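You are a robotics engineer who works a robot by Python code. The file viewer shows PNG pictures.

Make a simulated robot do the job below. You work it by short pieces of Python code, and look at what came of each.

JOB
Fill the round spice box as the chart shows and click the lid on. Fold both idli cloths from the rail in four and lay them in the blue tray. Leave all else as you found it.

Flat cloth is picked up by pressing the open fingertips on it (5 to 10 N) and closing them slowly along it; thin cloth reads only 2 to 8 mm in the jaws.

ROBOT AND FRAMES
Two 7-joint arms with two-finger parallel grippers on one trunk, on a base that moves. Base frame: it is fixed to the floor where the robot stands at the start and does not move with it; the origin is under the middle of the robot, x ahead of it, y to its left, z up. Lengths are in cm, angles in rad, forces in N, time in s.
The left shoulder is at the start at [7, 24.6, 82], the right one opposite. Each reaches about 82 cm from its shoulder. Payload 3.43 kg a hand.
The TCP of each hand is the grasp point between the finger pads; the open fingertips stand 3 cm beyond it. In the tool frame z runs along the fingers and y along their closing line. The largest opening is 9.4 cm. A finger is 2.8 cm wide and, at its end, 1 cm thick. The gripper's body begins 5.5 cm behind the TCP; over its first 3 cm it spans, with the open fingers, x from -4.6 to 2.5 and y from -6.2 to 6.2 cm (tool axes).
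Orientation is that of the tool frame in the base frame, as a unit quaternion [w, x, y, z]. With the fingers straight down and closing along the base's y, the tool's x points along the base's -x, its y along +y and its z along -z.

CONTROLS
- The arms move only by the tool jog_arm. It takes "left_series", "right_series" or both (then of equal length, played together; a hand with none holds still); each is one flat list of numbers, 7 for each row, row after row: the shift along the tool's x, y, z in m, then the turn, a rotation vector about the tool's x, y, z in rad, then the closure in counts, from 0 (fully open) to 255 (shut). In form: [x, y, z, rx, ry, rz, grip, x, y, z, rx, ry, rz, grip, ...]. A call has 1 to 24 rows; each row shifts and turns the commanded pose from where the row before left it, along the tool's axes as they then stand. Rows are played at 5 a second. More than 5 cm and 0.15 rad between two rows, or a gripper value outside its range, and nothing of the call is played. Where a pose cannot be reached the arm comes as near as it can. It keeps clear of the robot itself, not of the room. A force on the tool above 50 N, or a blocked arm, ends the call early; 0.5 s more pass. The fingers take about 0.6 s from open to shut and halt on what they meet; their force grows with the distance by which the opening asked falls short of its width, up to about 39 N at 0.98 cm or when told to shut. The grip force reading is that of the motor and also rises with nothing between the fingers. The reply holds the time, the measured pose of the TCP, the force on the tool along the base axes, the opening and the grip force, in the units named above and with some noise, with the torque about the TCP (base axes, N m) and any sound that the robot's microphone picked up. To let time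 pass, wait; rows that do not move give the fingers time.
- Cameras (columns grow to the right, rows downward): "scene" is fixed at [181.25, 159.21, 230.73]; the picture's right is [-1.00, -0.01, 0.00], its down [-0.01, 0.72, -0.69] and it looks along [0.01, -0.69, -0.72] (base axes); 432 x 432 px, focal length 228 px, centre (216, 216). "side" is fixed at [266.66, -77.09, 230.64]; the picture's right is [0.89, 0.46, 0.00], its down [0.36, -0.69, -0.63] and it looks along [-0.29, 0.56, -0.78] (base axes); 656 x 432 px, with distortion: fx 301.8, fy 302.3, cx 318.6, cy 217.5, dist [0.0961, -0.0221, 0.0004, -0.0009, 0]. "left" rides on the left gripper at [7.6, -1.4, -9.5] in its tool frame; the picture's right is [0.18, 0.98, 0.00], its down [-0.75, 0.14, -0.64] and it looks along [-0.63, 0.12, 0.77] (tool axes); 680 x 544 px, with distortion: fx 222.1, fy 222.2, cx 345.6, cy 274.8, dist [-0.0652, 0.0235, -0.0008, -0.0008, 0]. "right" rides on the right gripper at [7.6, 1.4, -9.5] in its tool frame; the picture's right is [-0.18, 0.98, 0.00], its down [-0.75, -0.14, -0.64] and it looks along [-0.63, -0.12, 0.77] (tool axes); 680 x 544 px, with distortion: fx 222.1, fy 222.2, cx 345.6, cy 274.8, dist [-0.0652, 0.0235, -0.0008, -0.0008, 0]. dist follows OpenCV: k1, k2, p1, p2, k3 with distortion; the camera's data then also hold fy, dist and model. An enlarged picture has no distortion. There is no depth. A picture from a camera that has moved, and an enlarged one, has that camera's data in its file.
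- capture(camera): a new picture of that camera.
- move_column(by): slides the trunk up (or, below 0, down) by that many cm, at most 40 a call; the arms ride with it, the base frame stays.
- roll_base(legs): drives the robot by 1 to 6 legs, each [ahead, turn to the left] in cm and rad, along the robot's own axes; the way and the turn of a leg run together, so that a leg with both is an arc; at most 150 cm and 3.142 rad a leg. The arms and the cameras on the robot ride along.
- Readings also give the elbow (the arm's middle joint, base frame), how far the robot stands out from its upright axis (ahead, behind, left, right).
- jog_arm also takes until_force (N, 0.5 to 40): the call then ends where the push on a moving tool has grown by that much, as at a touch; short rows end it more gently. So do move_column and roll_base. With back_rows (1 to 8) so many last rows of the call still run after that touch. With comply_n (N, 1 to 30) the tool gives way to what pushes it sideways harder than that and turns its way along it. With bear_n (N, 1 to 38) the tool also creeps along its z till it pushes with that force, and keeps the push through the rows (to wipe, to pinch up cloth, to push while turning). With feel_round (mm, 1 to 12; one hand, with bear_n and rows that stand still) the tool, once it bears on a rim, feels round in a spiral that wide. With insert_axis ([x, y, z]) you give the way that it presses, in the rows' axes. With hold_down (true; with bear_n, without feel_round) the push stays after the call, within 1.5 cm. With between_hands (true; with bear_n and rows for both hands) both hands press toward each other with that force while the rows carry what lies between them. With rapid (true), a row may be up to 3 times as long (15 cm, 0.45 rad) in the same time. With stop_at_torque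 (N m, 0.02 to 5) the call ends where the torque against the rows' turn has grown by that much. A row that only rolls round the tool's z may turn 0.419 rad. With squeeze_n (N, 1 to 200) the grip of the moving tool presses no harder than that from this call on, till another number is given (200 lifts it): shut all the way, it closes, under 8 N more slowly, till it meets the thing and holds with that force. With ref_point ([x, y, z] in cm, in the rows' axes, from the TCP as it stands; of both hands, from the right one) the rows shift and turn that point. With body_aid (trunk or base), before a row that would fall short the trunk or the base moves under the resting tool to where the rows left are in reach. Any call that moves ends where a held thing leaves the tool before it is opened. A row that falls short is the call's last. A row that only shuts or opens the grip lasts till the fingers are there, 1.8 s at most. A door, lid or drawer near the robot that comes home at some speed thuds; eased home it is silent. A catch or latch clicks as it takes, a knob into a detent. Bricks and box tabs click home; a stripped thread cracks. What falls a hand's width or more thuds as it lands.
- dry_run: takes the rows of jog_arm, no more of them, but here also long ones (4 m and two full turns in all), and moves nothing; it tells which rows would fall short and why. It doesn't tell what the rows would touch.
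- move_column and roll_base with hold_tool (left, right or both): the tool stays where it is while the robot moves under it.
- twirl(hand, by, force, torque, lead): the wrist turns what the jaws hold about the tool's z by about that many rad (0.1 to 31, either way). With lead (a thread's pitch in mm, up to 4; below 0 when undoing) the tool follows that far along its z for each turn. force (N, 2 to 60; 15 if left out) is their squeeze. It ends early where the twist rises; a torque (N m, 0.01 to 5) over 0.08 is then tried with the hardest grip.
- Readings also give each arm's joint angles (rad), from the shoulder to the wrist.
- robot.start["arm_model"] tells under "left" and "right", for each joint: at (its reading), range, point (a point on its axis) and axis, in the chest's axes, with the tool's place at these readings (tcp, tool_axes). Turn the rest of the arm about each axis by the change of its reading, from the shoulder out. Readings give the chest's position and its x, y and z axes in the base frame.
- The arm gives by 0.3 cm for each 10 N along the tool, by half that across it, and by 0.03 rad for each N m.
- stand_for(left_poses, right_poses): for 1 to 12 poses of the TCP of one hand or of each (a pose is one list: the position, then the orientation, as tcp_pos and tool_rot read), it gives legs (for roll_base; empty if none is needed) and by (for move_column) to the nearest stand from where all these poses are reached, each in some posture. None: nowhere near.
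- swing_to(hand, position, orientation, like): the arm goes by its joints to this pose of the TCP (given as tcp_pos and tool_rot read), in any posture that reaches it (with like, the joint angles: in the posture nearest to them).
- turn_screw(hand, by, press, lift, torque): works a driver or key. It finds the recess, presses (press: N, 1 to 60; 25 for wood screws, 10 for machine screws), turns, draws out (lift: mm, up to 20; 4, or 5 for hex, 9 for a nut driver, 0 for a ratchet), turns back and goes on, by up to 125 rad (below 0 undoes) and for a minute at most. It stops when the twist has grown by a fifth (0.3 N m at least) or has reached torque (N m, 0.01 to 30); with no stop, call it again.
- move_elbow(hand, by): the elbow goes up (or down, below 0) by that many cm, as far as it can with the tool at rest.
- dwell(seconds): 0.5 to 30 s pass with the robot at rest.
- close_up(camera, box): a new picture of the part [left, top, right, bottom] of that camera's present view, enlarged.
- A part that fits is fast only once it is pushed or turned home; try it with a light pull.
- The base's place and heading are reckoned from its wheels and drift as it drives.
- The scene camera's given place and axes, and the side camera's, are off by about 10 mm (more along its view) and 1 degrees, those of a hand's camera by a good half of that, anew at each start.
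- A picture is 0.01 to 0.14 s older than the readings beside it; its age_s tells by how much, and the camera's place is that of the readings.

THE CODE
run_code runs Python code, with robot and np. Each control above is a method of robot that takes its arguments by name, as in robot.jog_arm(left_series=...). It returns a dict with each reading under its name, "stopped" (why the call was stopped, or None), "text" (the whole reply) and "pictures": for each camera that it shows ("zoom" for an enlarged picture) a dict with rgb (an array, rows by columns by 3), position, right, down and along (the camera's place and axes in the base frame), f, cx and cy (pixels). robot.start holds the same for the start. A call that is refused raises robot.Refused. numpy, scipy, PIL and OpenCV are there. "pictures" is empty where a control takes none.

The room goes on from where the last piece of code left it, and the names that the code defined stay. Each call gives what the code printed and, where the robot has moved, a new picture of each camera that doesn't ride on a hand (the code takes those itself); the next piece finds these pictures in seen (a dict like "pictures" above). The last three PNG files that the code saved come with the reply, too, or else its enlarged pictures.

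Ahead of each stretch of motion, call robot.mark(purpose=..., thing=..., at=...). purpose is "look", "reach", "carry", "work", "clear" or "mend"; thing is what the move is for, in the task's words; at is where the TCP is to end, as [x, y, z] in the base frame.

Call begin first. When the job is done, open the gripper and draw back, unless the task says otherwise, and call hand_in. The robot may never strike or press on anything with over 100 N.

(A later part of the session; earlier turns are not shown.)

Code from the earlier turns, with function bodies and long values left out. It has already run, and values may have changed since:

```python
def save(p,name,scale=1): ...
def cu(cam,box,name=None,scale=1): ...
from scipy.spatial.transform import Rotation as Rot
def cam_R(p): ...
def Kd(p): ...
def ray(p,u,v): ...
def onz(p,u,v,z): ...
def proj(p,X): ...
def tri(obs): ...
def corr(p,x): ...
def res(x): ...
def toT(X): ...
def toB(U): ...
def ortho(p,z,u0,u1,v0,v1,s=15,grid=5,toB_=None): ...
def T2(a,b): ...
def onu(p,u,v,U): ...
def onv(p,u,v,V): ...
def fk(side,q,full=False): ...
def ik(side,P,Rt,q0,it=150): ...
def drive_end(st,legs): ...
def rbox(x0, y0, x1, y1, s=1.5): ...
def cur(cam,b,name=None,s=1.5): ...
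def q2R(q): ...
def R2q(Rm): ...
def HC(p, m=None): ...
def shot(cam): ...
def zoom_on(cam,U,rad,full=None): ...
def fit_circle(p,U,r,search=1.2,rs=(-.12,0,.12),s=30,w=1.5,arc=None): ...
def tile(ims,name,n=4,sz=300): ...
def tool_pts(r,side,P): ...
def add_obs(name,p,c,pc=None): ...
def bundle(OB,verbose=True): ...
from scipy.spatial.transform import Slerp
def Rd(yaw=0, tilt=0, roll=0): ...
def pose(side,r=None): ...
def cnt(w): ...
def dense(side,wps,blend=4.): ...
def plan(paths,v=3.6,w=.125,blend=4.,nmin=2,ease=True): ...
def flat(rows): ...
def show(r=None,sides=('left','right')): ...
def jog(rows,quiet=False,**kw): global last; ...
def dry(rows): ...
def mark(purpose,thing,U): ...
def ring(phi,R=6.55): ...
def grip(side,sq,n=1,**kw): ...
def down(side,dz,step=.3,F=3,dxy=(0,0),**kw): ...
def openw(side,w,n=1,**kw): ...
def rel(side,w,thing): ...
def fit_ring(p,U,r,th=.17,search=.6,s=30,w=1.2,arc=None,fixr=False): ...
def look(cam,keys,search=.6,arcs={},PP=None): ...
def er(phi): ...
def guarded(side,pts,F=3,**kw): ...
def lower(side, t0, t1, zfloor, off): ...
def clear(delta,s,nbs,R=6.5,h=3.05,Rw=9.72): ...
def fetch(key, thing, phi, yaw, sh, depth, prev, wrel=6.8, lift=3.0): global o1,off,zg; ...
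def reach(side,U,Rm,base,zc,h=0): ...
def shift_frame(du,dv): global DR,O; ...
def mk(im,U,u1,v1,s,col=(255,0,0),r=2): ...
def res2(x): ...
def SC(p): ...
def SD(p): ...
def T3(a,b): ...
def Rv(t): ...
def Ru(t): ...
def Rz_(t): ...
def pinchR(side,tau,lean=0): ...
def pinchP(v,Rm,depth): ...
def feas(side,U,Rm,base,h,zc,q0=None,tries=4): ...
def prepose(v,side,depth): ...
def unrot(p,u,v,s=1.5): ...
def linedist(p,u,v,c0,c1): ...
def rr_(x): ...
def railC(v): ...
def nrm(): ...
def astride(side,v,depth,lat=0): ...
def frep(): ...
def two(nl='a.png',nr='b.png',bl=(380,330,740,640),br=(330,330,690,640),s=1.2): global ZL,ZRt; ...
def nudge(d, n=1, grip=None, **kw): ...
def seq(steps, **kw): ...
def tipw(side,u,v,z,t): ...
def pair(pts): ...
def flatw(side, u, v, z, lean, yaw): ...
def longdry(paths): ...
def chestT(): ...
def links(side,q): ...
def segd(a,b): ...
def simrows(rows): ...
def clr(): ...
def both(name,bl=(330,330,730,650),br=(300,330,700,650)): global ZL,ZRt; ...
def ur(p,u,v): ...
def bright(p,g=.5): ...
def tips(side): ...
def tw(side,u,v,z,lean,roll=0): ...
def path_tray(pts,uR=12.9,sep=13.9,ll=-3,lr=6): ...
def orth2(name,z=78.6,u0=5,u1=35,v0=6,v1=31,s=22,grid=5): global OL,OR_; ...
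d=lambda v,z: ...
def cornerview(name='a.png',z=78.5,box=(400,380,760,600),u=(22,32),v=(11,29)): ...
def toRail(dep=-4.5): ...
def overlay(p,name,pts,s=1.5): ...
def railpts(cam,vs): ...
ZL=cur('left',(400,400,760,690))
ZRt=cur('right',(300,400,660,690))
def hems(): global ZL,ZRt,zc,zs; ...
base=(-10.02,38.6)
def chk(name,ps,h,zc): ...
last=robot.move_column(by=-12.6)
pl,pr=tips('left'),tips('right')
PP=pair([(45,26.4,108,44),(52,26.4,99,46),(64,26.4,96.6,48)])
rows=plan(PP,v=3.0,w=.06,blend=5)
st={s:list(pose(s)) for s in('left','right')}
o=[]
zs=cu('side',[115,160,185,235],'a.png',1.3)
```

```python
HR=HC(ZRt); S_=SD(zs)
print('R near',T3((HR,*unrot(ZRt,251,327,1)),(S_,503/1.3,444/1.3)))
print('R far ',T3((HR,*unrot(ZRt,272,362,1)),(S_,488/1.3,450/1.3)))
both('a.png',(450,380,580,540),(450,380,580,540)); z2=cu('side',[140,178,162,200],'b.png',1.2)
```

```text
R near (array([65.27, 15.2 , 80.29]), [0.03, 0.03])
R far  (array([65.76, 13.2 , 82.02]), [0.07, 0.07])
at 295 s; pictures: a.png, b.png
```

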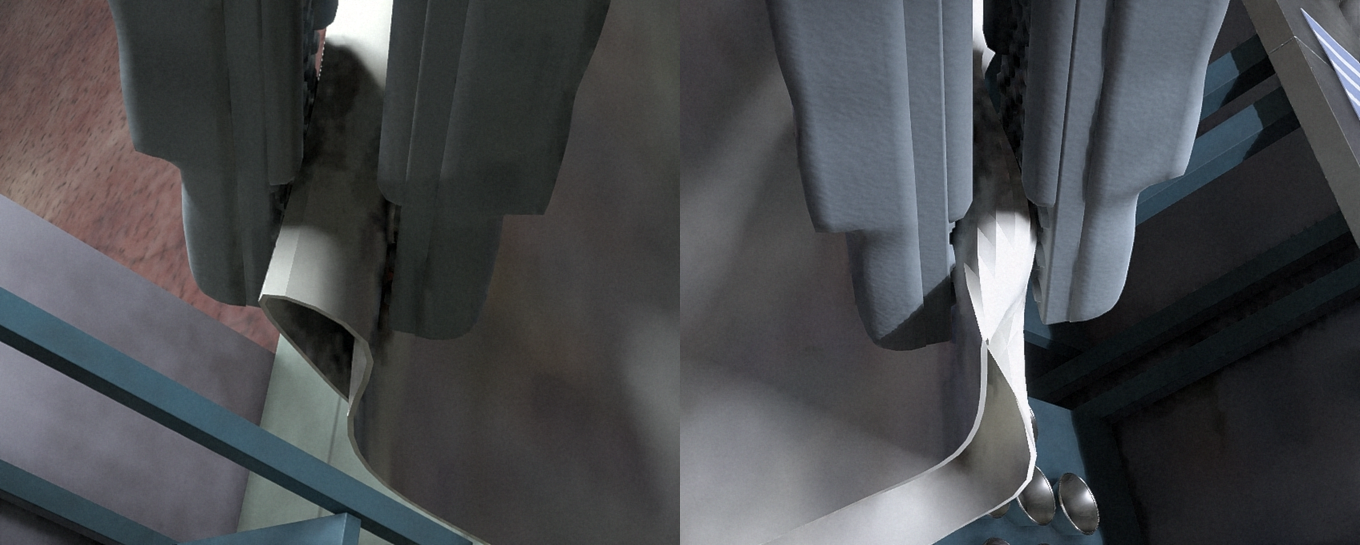

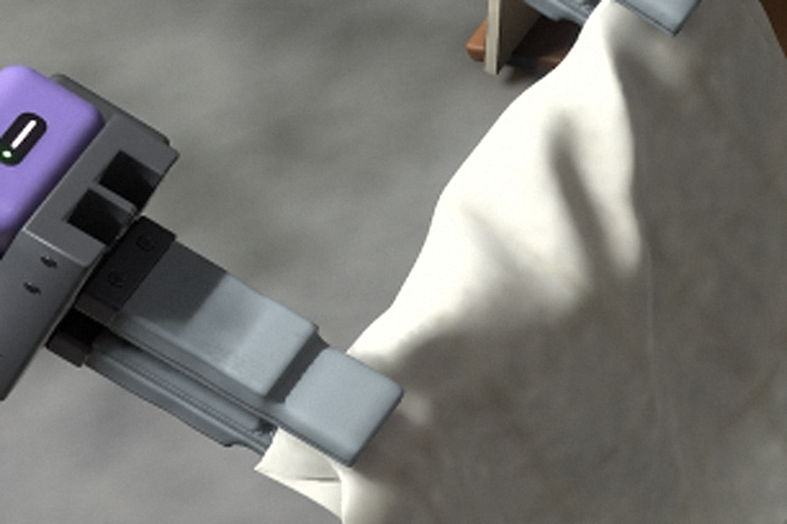

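```python
SEP=19.05
mark('work','white idli cloth',tipw('right',38,16.9,79.4,37)[0])
rows=plan(pair([(63.6,26.4,91.4,50),(57,26.4,89.3,48),(52,26.4,86.3,46),(44,26.4,82,41),(38,26.4,79.5,36)]),v=2.0,blend=2.5); dry(rows); print(min(simrows(rows)))
jog(rows); print(tips('left'),tips('right'))
zs=cu('side',[105,165,175,235],'a.png',1.3); both('b.png',(130,330,700,760),(330,330,900,760))
```

```text
18 rows: every row is in reach
(np.float64(6.7), 2, 2)
left T [36.24 35.84 81.9 ] z [0.59, 0.0, -0.808] y [0.808, -0.001, 0.59] F [ 1.   0.8 -2.2] open 1.22 gf 17.8 elb [ 34.  58. 121.] q [1.958, 0.417, 0.677, 2.211, -1.888, -1.414, 1.251]
right T [36.29 16.95 81.98] z [0.588, -0.002, -0.809] y [-0.809, 0.002, -0.588] F [ 0.8 -1.7  0.5] open 0.22 gf 18.5 elb [  3.  -8. 101.] q [1.103, 0.574, 1.604, 1.89, -2.182, -1.344, -0.115]
t 298.8 stopped: None ["left joints allow a turn about the tool's z of: [4.538, -1.92]", "right joints allow a turn about the tool's z of: [3.84, -4.363]"] chest [ -9.99  38.57 113.04]
[38.01 35.84 79.48] [38.05 16.95 79.55]
at 299 s; pictures: scene, side, a.png, b.png
```

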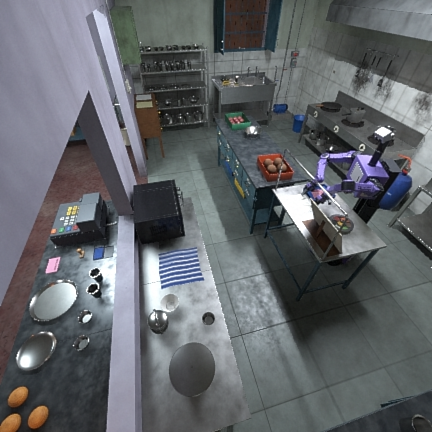

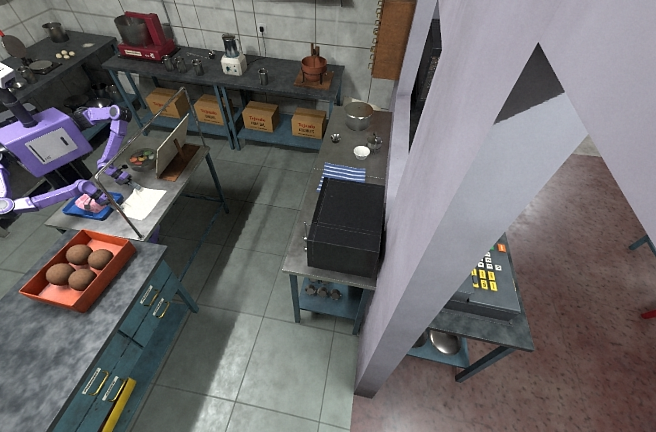

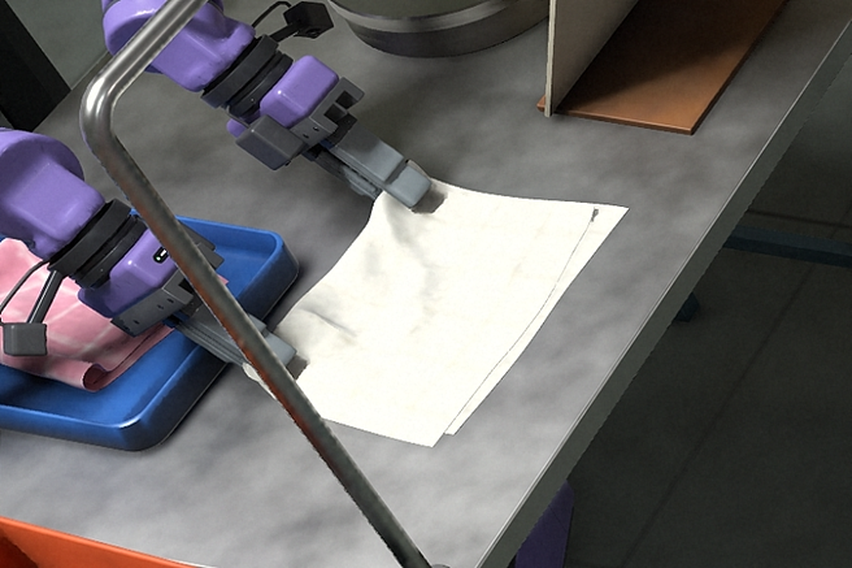

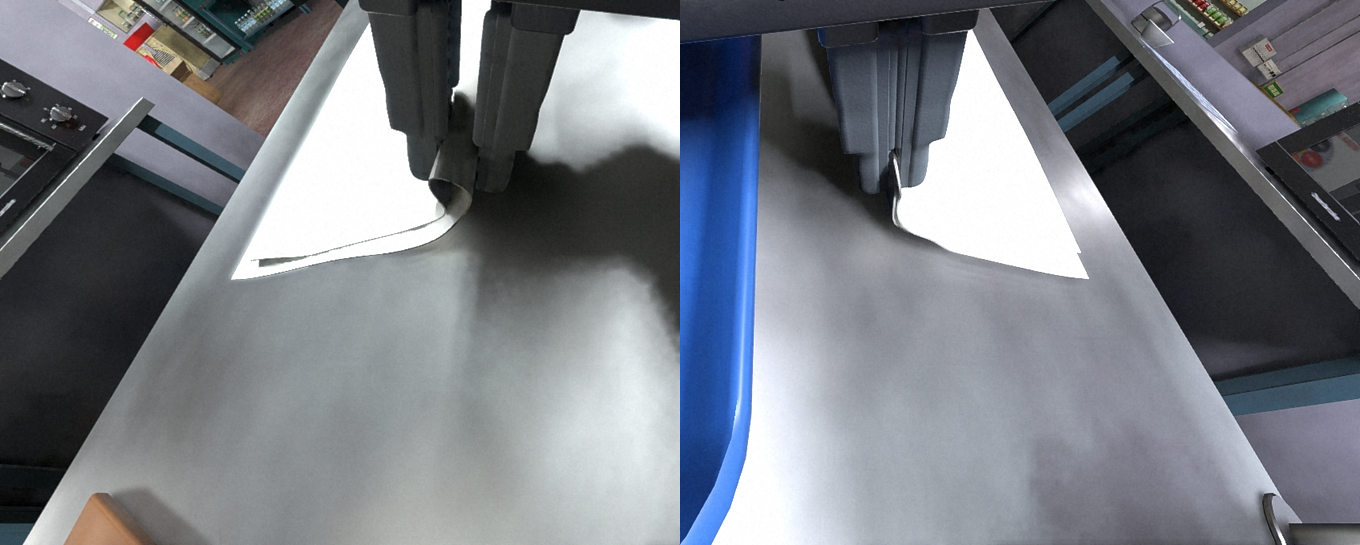

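```python
zs=cu('side',[118,180,170,225]); S_=SD(zs)
save(ortho(S_,78.0,32,60,10,43,30,2),'a.png')
zc=cu('scene',[284,186,324,226]); save(ortho(SC(zc),78.0,32,60,10,43,24,2),'b.png')
ZL['cam']='left'; ZRt['cam']='right'
save(np.hstack([ortho(HC(ZL),78.0,32,60,28,43,30,2),ortho(HC(ZRt),78.0,32,60,10,25,30,2)]),'c.png')
```

```text
at 299 s; pictures: a.png, b.png, c.png
```

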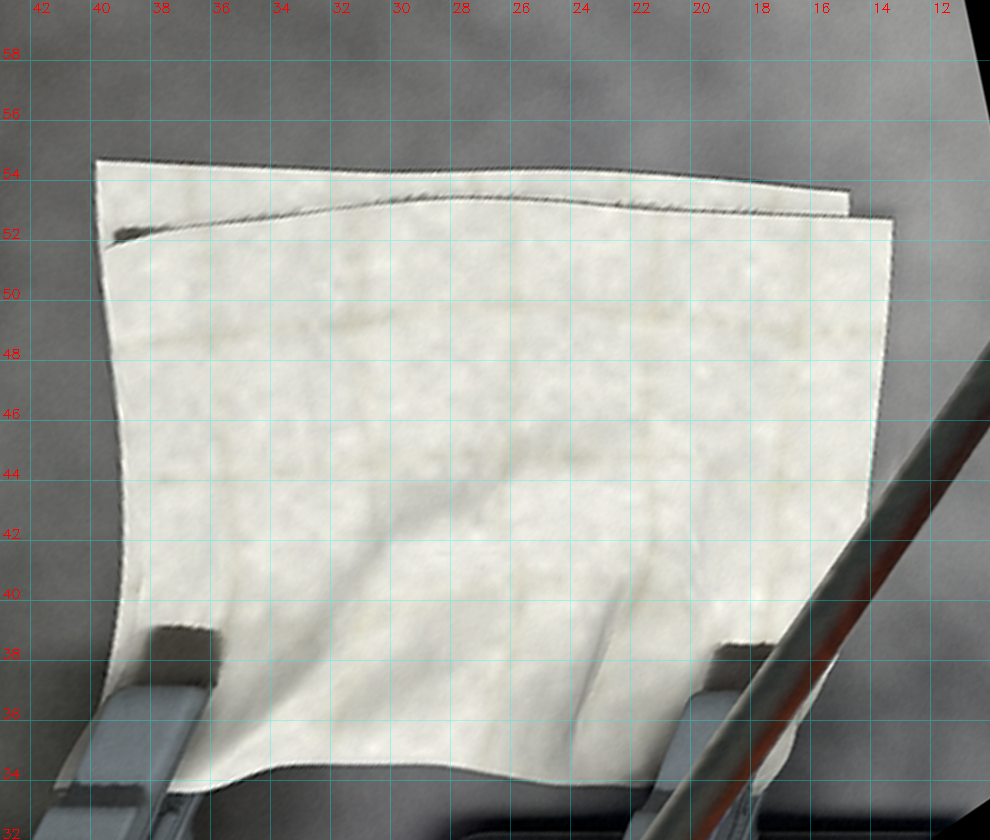

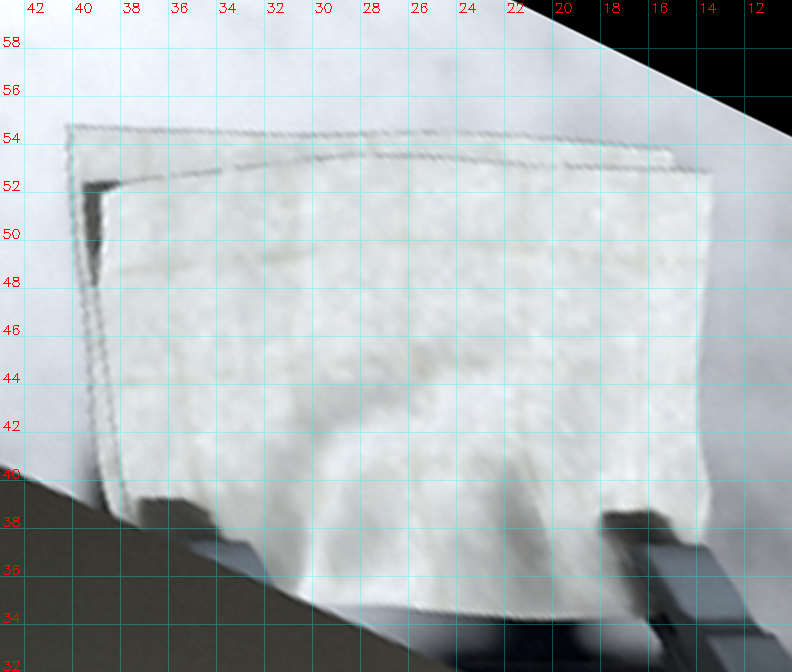

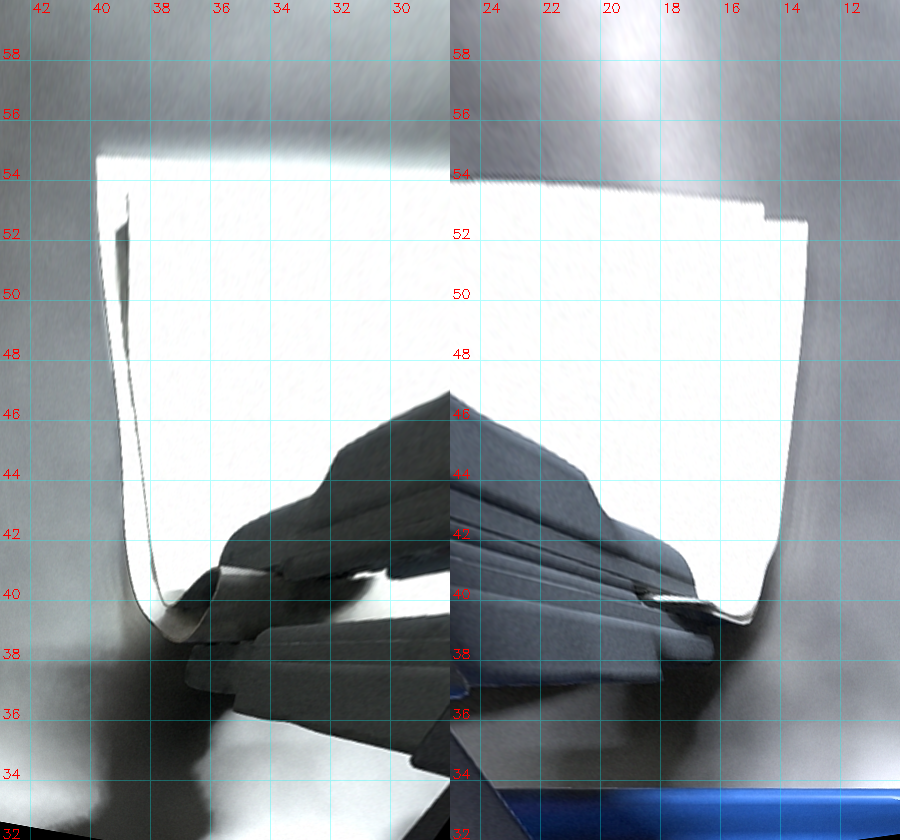

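```python
SEP=19.9
rows=plan(pair([(37.25,26.4,79.35,31)]),v=.5,w=.04); jog(rows,quiet=True); print(len(rows['left']),last['left_ft_force'],last['right_ft_force'],last['left_opening'],last['right_opening'])
mark('clear','white idli cloth',tipw('right',35,16.4,84,31)[0])
zt=pinchR('left',31)[:,2]
jog({'left':[[0,0,0,0,0,0,cnt(2.1)],[0,0,-.018,0,0,0,cnt(2.1)],[0,0,-.027,0,0,0,cnt(2.1)]],'right':[[0,0,0,0,0,0,cnt(1.4)],[0,0,-.018,0,0,0,cnt(1.4)],[0,0,-.027,0,0,0,cnt(1.4)]]},squeeze_n=200)
zs=cu('side',[118,180,170,225],'c.png',1.3); S_=SD(zs)
save(ortho(S_,78.0,31,59,10,43,26,2),'a.png')
zc=cu('scene',[284,186,324,226]); save(ortho(SC(zc),78.0,31,59,10,43,24,2),'b.png')
```

```text
4 [1.2, -0.3, -1.5] [0.7, -1.2, 0.6] 1.22 0.22
left T [33.37 36.34 85.75] z [0.519, -0.005, -0.855] y [0.855, 0.003, 0.519] F [ 1.8  0.4 -2.3] open 2.15 gf 0.1 elb [ 33.  60. 124.] q [2.084, 0.483, 0.731, 2.334, -1.73, -1.396, 1.178]
right T [33.38 16.45 85.74] z [0.515, 0.001, -0.857] y [-0.857, 0.002, -0.515] F [ 0.1 -1.6  0.3] open 1.44 gf 0.1 elb [  2. -10. 104.] q [1.18, 0.639, 1.637, 2.018, -1.953, -1.497, -0.086]
t 306.8 stopped: None ["left joints allow a turn about the tool's z of: [4.189, -1.745]", "right joints allow a turn about the tool's z of: [3.665, -4.189]"] chest [ -9.98  38.57 113.02]
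at 307 s; pictures: scene, side, c.png, a.png, b.png
```

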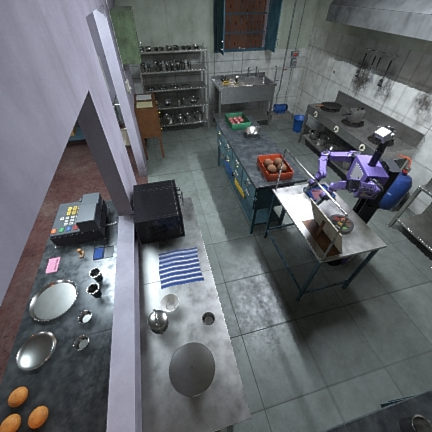

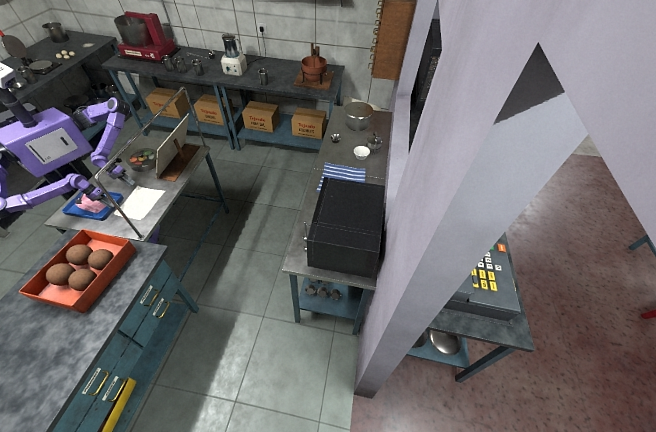

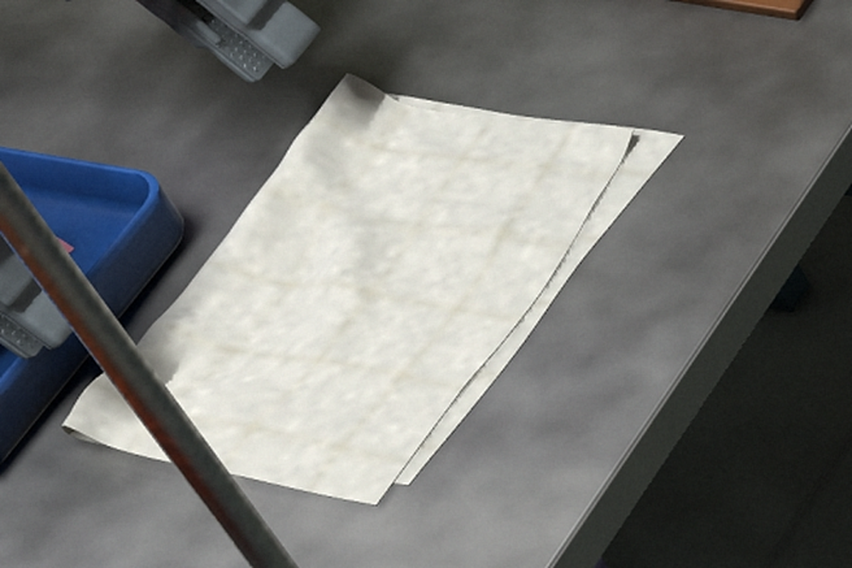

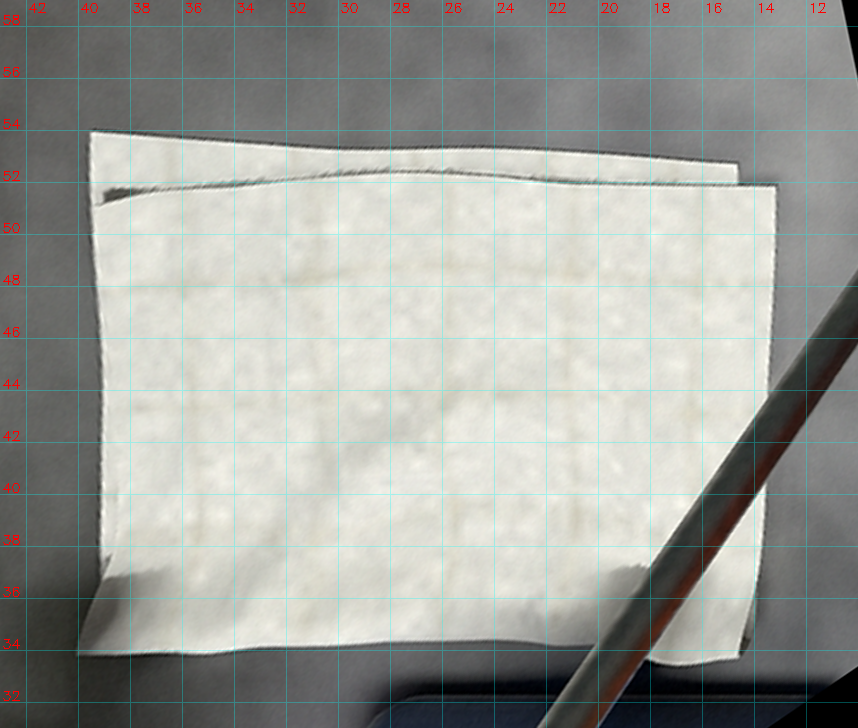

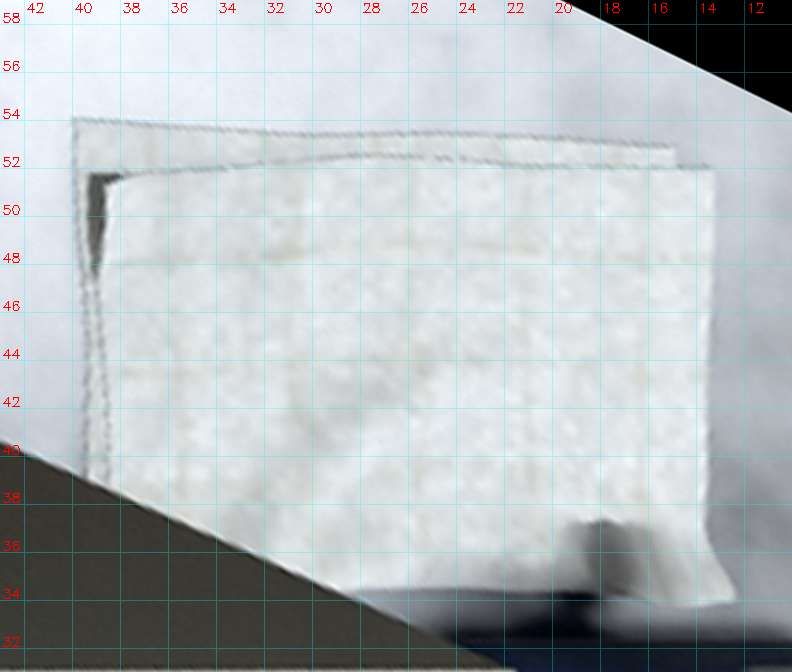

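```python
def midR(s,R1,f): return Slerp([0,1],Rot.from_matrix([pose(s)[1],R1]))(f).as_matrix()
GL=flatw('left',51.8,26.55,79.2,-11,-180); GRt=flatw('right',36.9,26.3,79.9,6,0)
PP={'left':[(np.array([43.5,33,87.5]),midR('left',GL[1],.45),3.5),(GL[0]+[0,.4,3],midR('left',GL[1],.92),5.0),(*GL,5.0)],
    'right':[(np.array([34.2,19,87.0]),midR('right',GRt[1],.45),3.0),(GRt[0]+[-.4,-1,3],midR('right',GRt[1],.92),5.0),(*GRt,5.0)]}
rows=plan(PP,v=3.0,w=.125,blend=2.5); dry(rows); print([float(a[0]) for a in simrows(rows)])
```

```text
16 rows: every row is in reach
[7.3, 6.8, 6.5, 6.3, 6.3, 6.5, 6.6, 6.4, 6.0, 5.8, 5.9, 6.3, 7.0, 6.8, 5.6, 5.0]
at 307 s; pictures: scene, side
```

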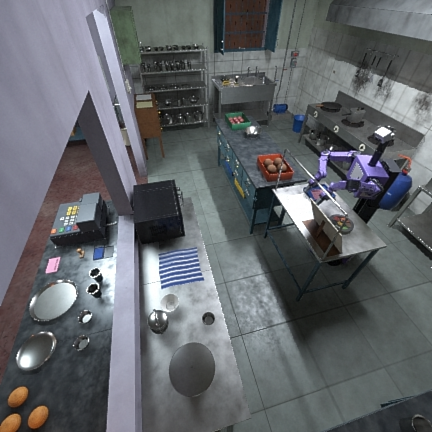

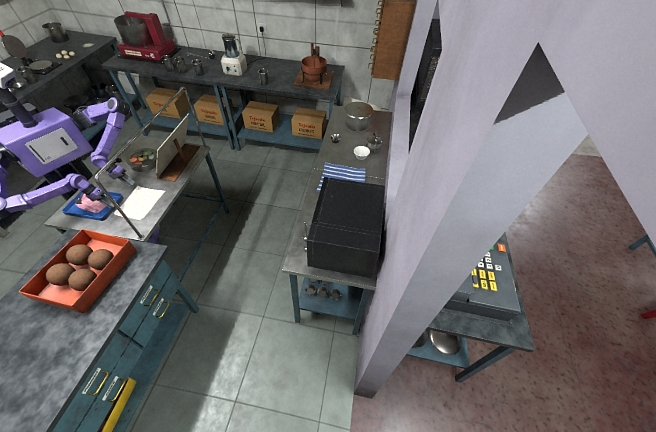

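```python
mark('reach','white idli cloth',GL[0])
jog(rows); print(tips('left'),tips('right'))
both('b.png',(300,330,760,640),(280,330,740,640))
save(np.hstack([ortho(HC(ZL),78.0,46,58,19,34,45,1),ortho(HC(ZRt),78.3,31,43,19,34,45,1)]),'a.png')
```

```text
left T [52.34 26.63 82.36] z [-0.197, -0.0, -0.98] y [0.004, -1.0, -0.0] F [-0.8 -0.8  1.3] open 5.03 gf 0.1 elb [ 34.  50. 110.] q [1.522, 0.187, 1.155, 0.714, -0.613, -1.665, -1.784]
right T [36.6  26.28 83.  ] z [0.101, -0.0, -0.995] y [-0.002, 1.0, -0.0] F [-0.2 -0.7  0.7] open 5.03 gf 0.1 elb [ 12.   2. 103.] q [1.213, 0.129, 1.663, 1.447, -1.436, -1.822, 1.473]
t 310.5 stopped: None ["left joints allow a turn about the tool's z of: [1.222, -5.061]", "right joints allow a turn about the tool's z of: [1.571, -4.363]"] chest [-10.    38.58 112.94]
[51.75 26.63 79.42] [36.9  26.28 80.02]
at 310 s; pictures: scene, side, b.png, a.png
```

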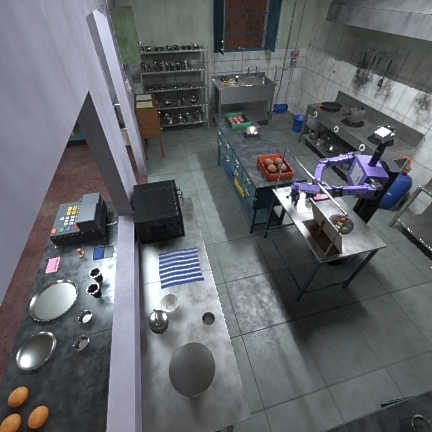

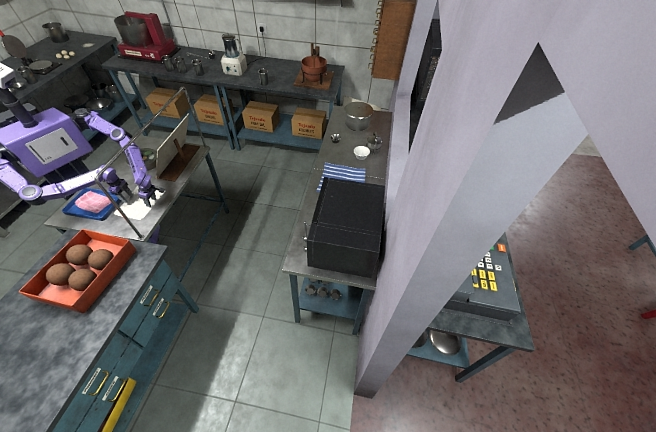

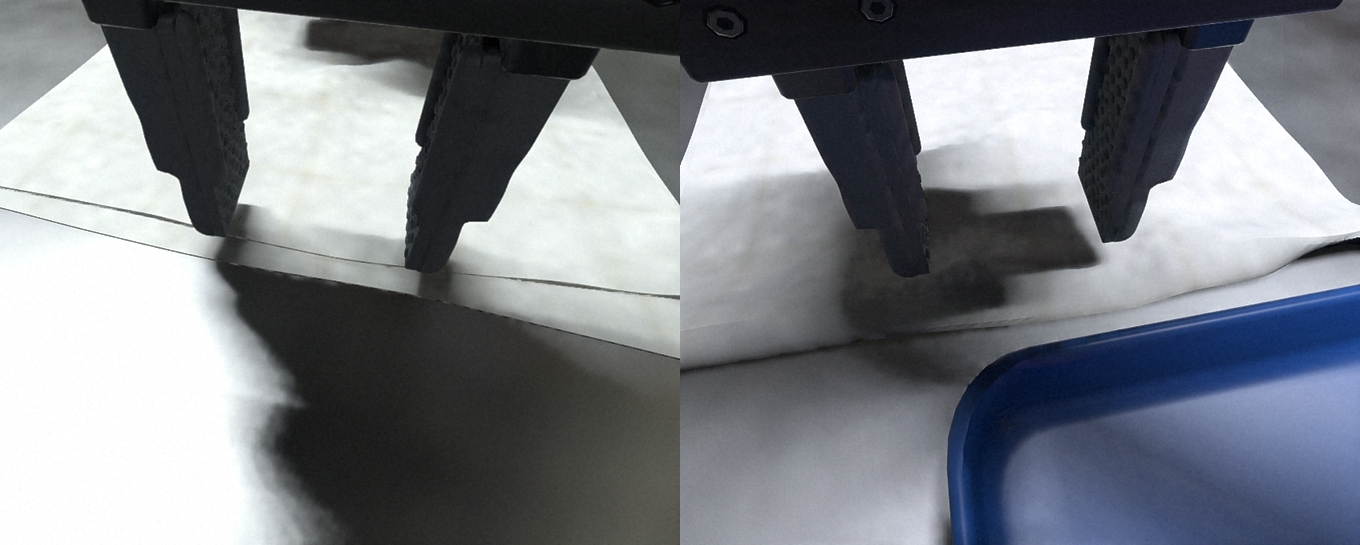

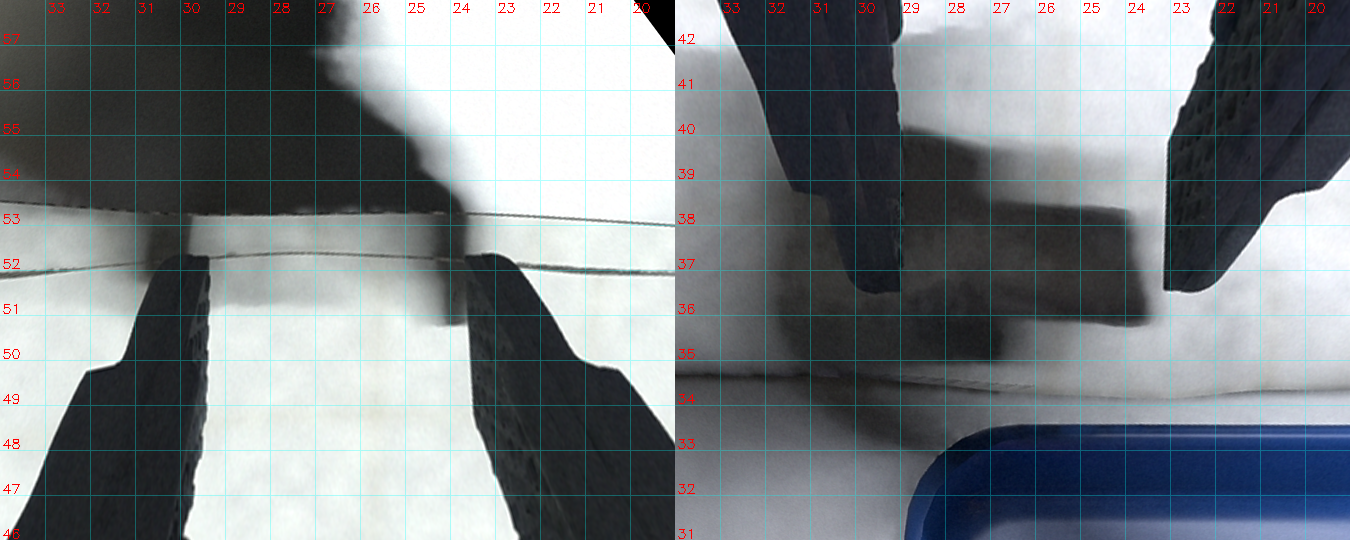

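```python
mark('work','white idli cloth',flatw('left',51.55,26.55,78,-11,-180)[0])
F0={s:np.array(last[s+'_ft_force']) for s in('left','right')}
seq([({'left':[-.12,-.04,-.6],'right':[-.25,0,-.9]},None),({'left':[-.08,-.03,-.4],'right':[-.1,0,-.6]},None)])
z0={'left':[0,0,0],'right':[0,0,0]}
seq([(z0,None)]*3,bear_n=7); show(); print(tips('left'),tips('right'))
seq([(z0,cnt(4.3)),(z0,cnt(3.5))],bear_n=7); show(); print(tips('left'),tips('right'))
both('b.png',(380,380,680,580),(340,380,700,620))
```

```text
left T [52.14 26.52 81.33] z [-0.195, -0.001, -0.981] y [0.006, -1.0, -0.0] F [ 0.1 -0.4  6.2] open 5.03 gf 0.1 elb [ 34.  49. 110.] q [1.503, 0.175, 1.147, 0.696, -0.623, -1.639, -1.799]
right T [36.21 26.24 81.16] z [0.103, -0.0, -0.995] y [-0.005, 1.0, -0.001] F [-0.6 -0.9  6. ] open 5.03 gf 0.1 elb [ 11.   2. 102.] q [1.19, 0.133, 1.635, 1.44, -1.478, -1.772, 1.45]
t 312.3 stopped: None ["left joints allow a turn about the tool's z of: [1.222, -5.061]", "right joints allow a turn about the tool's z of: [1.571, -4.363]"] chest [-10.12  38.6  112.96]
[51.56 26.52 78.39] [36.52 26.24 78.18]
left T [52.12 26.5  81.32] z [-0.193, -0.003, -0.981] y [0.006, -1.0, 0.002] F [-0.1 -0.6  7.6] open 3.51 gf 0.0 elb [ 34.  49. 110.] q [1.506, 0.173, 1.14, 0.695, -0.616, -1.637, -1.801]
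right T [36.23 26.32 81.16] z [0.103, -0.0, -0.995] y [-0.0, 1.0, -0.001] F [0.5 0.1 6.6] open 3.51 gf 0.6 elb [ 12.   2. 103.] q [1.203, 0.131, 1.621, 1.436, -1.468, -1.759, 1.454]
t 322.4 stopped: None ["left joints allow a turn about the tool's z of: [1.222, -5.061]", "right joints allow a turn about the tool's z of: [1.571, -4.363]"] chest [-10.13  38.63 112.94]
[51.54 26.49 78.38] [36.54 26.32 78.18]
at 322 s; pictures: scene, side, b.png
```

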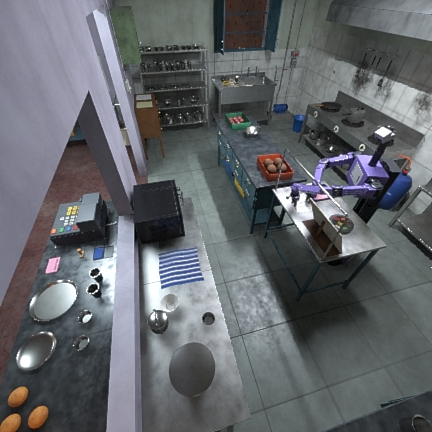

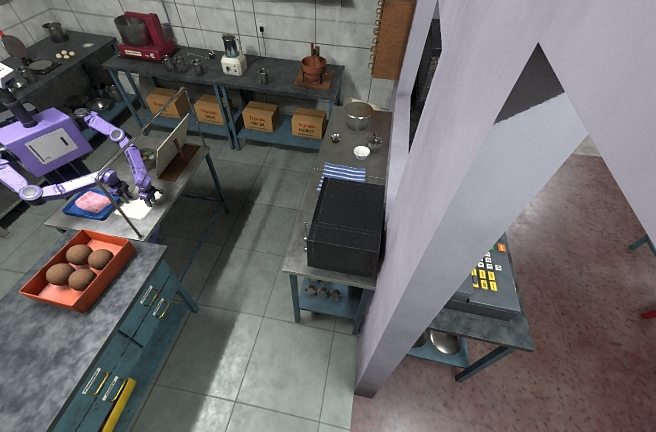

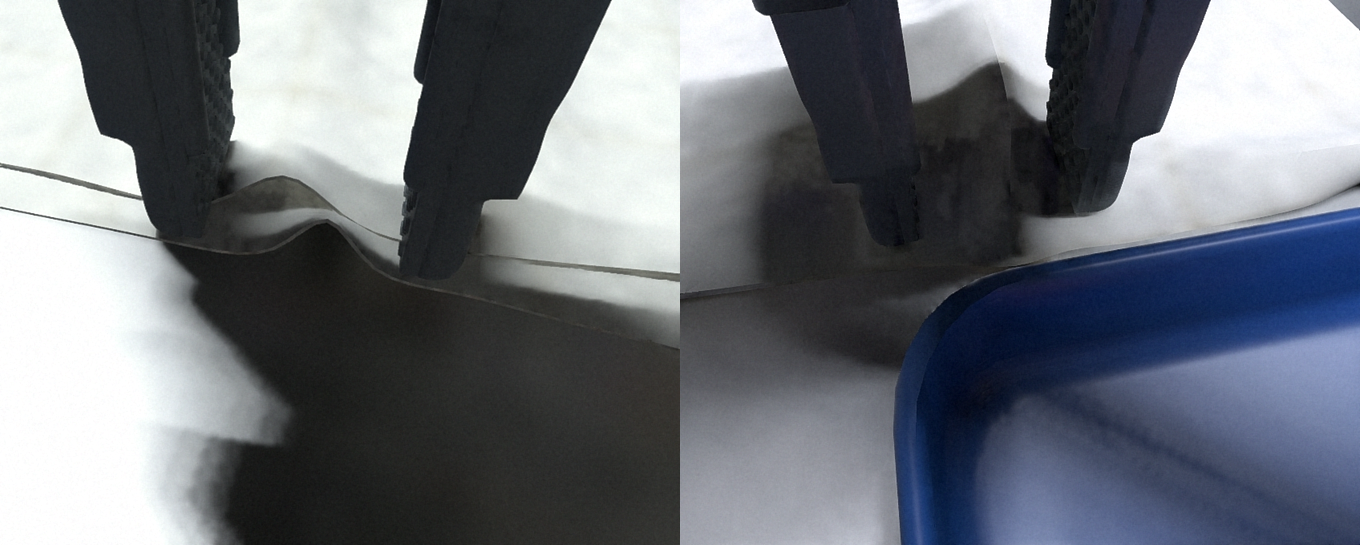

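```python
seq([(z0,cnt(2.0))],bear_n=7); show(); 
both('b.png',(400,380,640,560),(380,380,640,580)); zs=cu('side',[118,180,170,225],'c.png',1.3)
```

```text
left T [52.05 26.51 81.32] z [-0.19, -0.006, -0.982] y [0.006, -1.0, 0.005] F [-0.8 -0.9  8. ] open 2.04 gf 0.7 elb [ 34.  50. 110.] q [1.511, 0.183, 1.136, 0.716, -0.621, -1.621, -1.799]
right T [36.22 26.32 81.16] z [0.105, 0.003, -0.994] y [-0.001, 1.0, 0.003] F [0.3 0.5 6.8] open 1.81 gf 1.1 elb [ 12.   2. 103.] q [1.21, 0.134, 1.614, 1.44, -1.468, -1.747, 1.452]
t 327.6 stopped: None ["left joints allow a turn about the tool's z of: [1.222, -5.061]", "right joints allow a turn about the tool's z of: [1.571, -4.363]"] chest [-10.15  38.61 112.94]
at 328 s; pictures: scene, side, b.png, c.png
```

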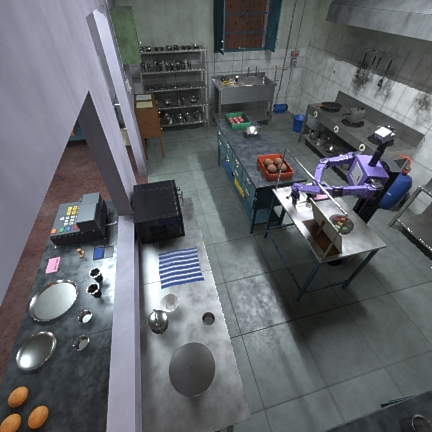

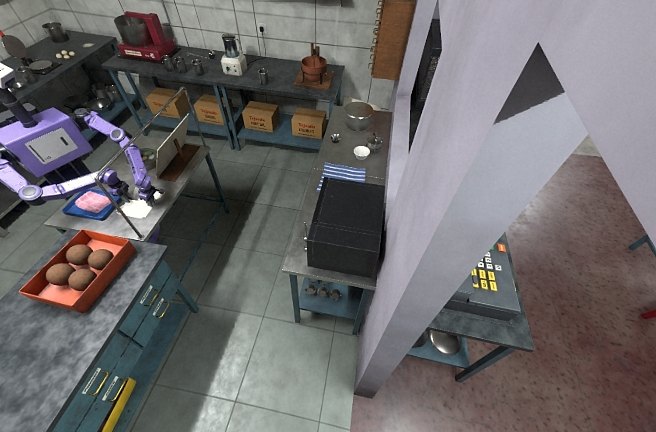

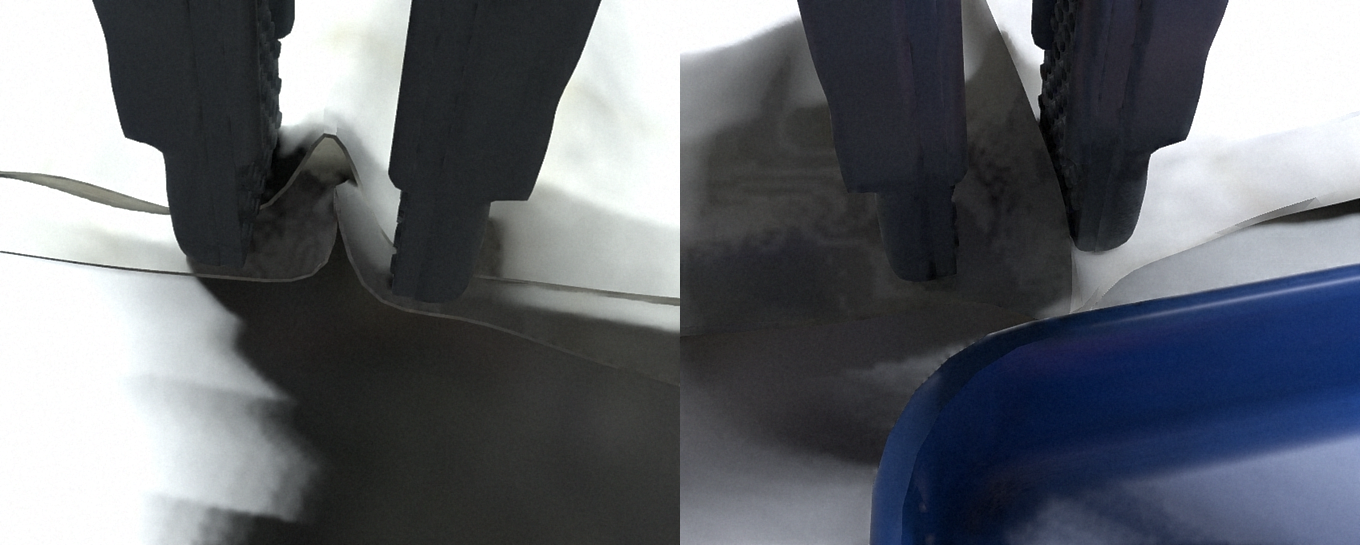

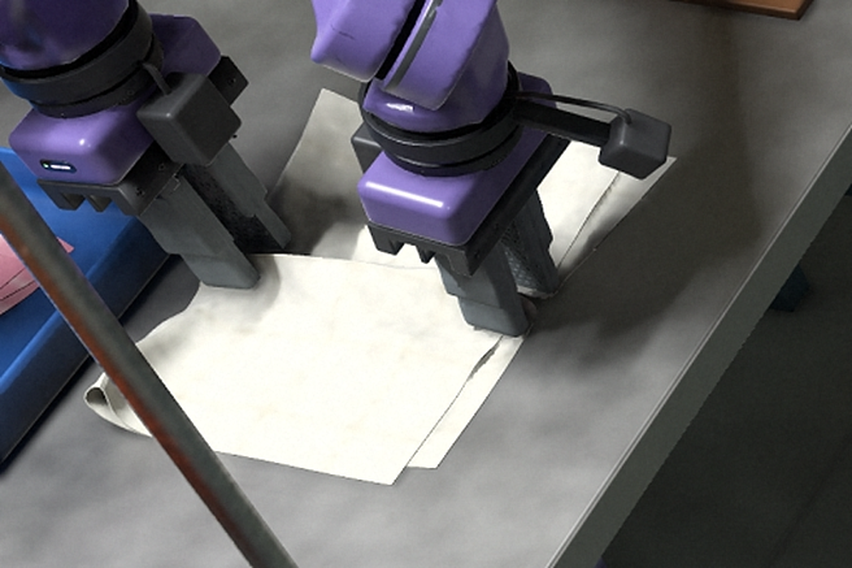

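```python
seq([(z0,255)],bear_n=7); show(); print(tips('left'),tips('right'))
both('b.png',(400,380,640,560),(380,380,640,580)); zs=cu('side',[118,180,170,225],'c.png',1.3)
```

```text
left T [52.   26.5  81.33] z [-0.195, -0.001, -0.981] y [0.006, -1.0, -0.0] F [-2.8 -1.1  8. ] open 0.3 gf 5.8 elb [ 34.  49. 110.] q [1.51, 0.176, 1.134, 0.705, -0.614, -1.634, -1.799]
right T [36.24 26.32 81.17] z [0.109, -0.001, -0.994] y [-0.0, 1.0, -0.001] F [ 2.3 -1.2  7.9] open 0.22 gf 12.9 elb [ 12.   2. 103.] q [1.216, 0.133, 1.606, 1.438, -1.466, -1.742, 1.454]
t 332.8 stopped: None ["left joints allow a turn about the tool's z of: [1.222, -5.236]", "right joints allow a turn about the tool's z of: [1.571, -4.363]"] chest [-10.16  38.6  112.94]
[51.42 26.5  78.39] [36.56 26.32 78.19]
at 333 s; pictures: scene, side, b.png, c.png
```

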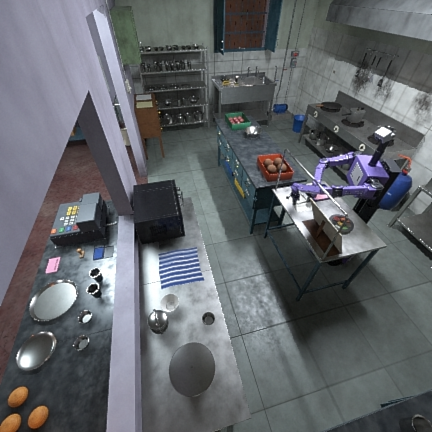

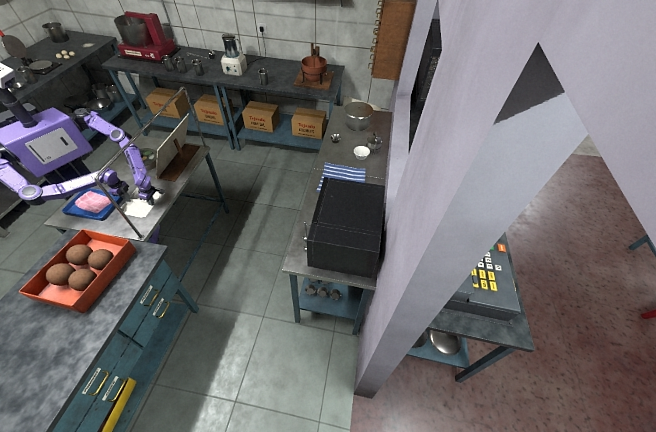

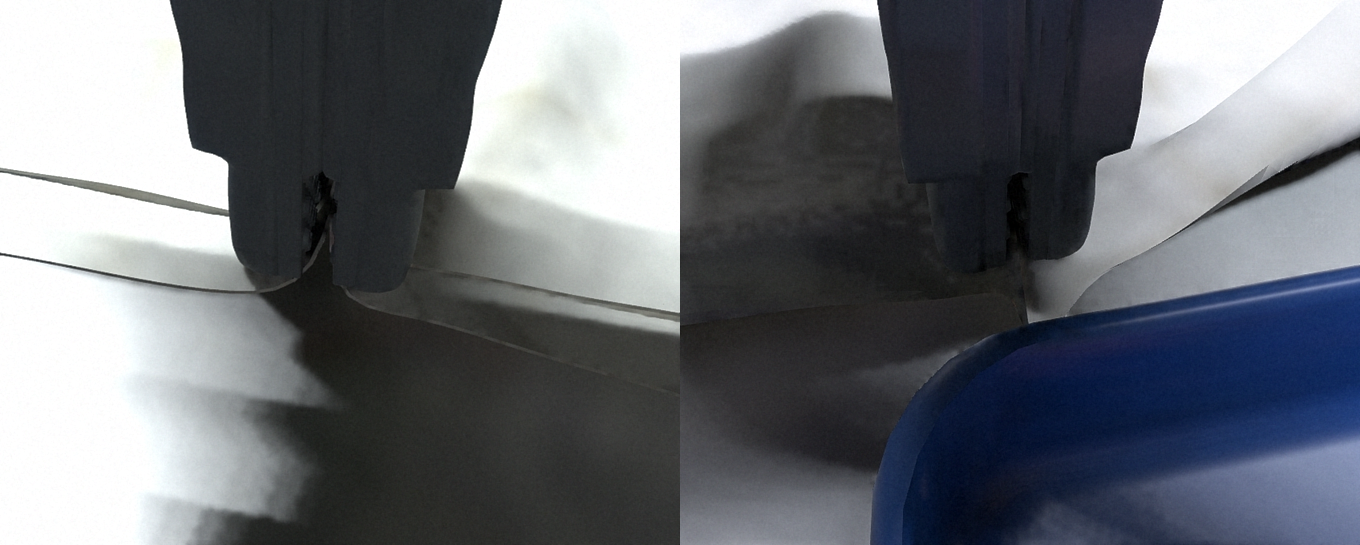

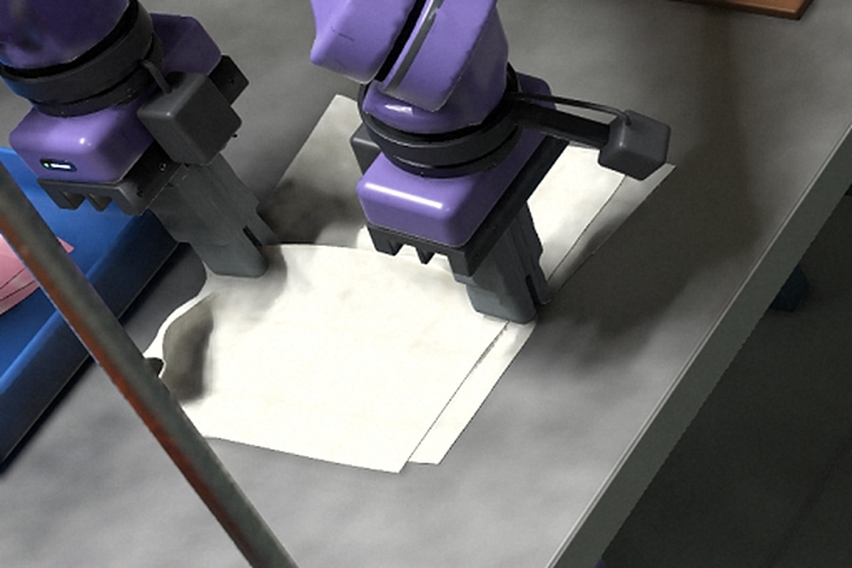

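```python
mark('work','white idli cloth',[52,26.5,95])
seq([({'left':[-.05,0,.3],'right':[.05,0,.3]},255),({'left':[-.05,0,.6],'right':[.05,0,.6]},255),({'left':[0,0,.9],'right':[0,0,.9]},255),({'left':[0,0,.9],'right':[0,0,.9]},255),({'left':[0,0,.7],'right':[0,0,.7]},255)]); show()
both('b.png',(360,380,700,620),(340,380,700,660)); zs=cu('side',[118,175,170,225],'c.png',1.3)
```

```text
left T [51.98 26.54 84.42] z [-0.193, 0.003, -0.981] y [0.005, -1.0, -0.004] F [-0.8 -0.5  0.1] open 0.3 gf 5.0 elb [ 34.  51. 112.] q [1.581, 0.215, 1.127, 0.791, -0.583, -1.667, -1.745]
right T [36.4  26.28 84.21] z [0.104, -0.003, -0.995] y [-0.0, 1.0, -0.003] F [ 0.6 -0.5  0. ] open 0.18 gf 12.9 elb [ 12.   1. 104.] q [1.269, 0.14, 1.628, 1.471, -1.391, -1.803, 1.492]
t 334.2 stopped: None ["left joints allow a turn about the tool's z of: [1.396, -5.236]", "right joints allow a turn about the tool's z of: [1.571, -4.538]"] chest [-10.01  38.58 113.02]
at 334 s; pictures: scene, side, b.png, c.png
```

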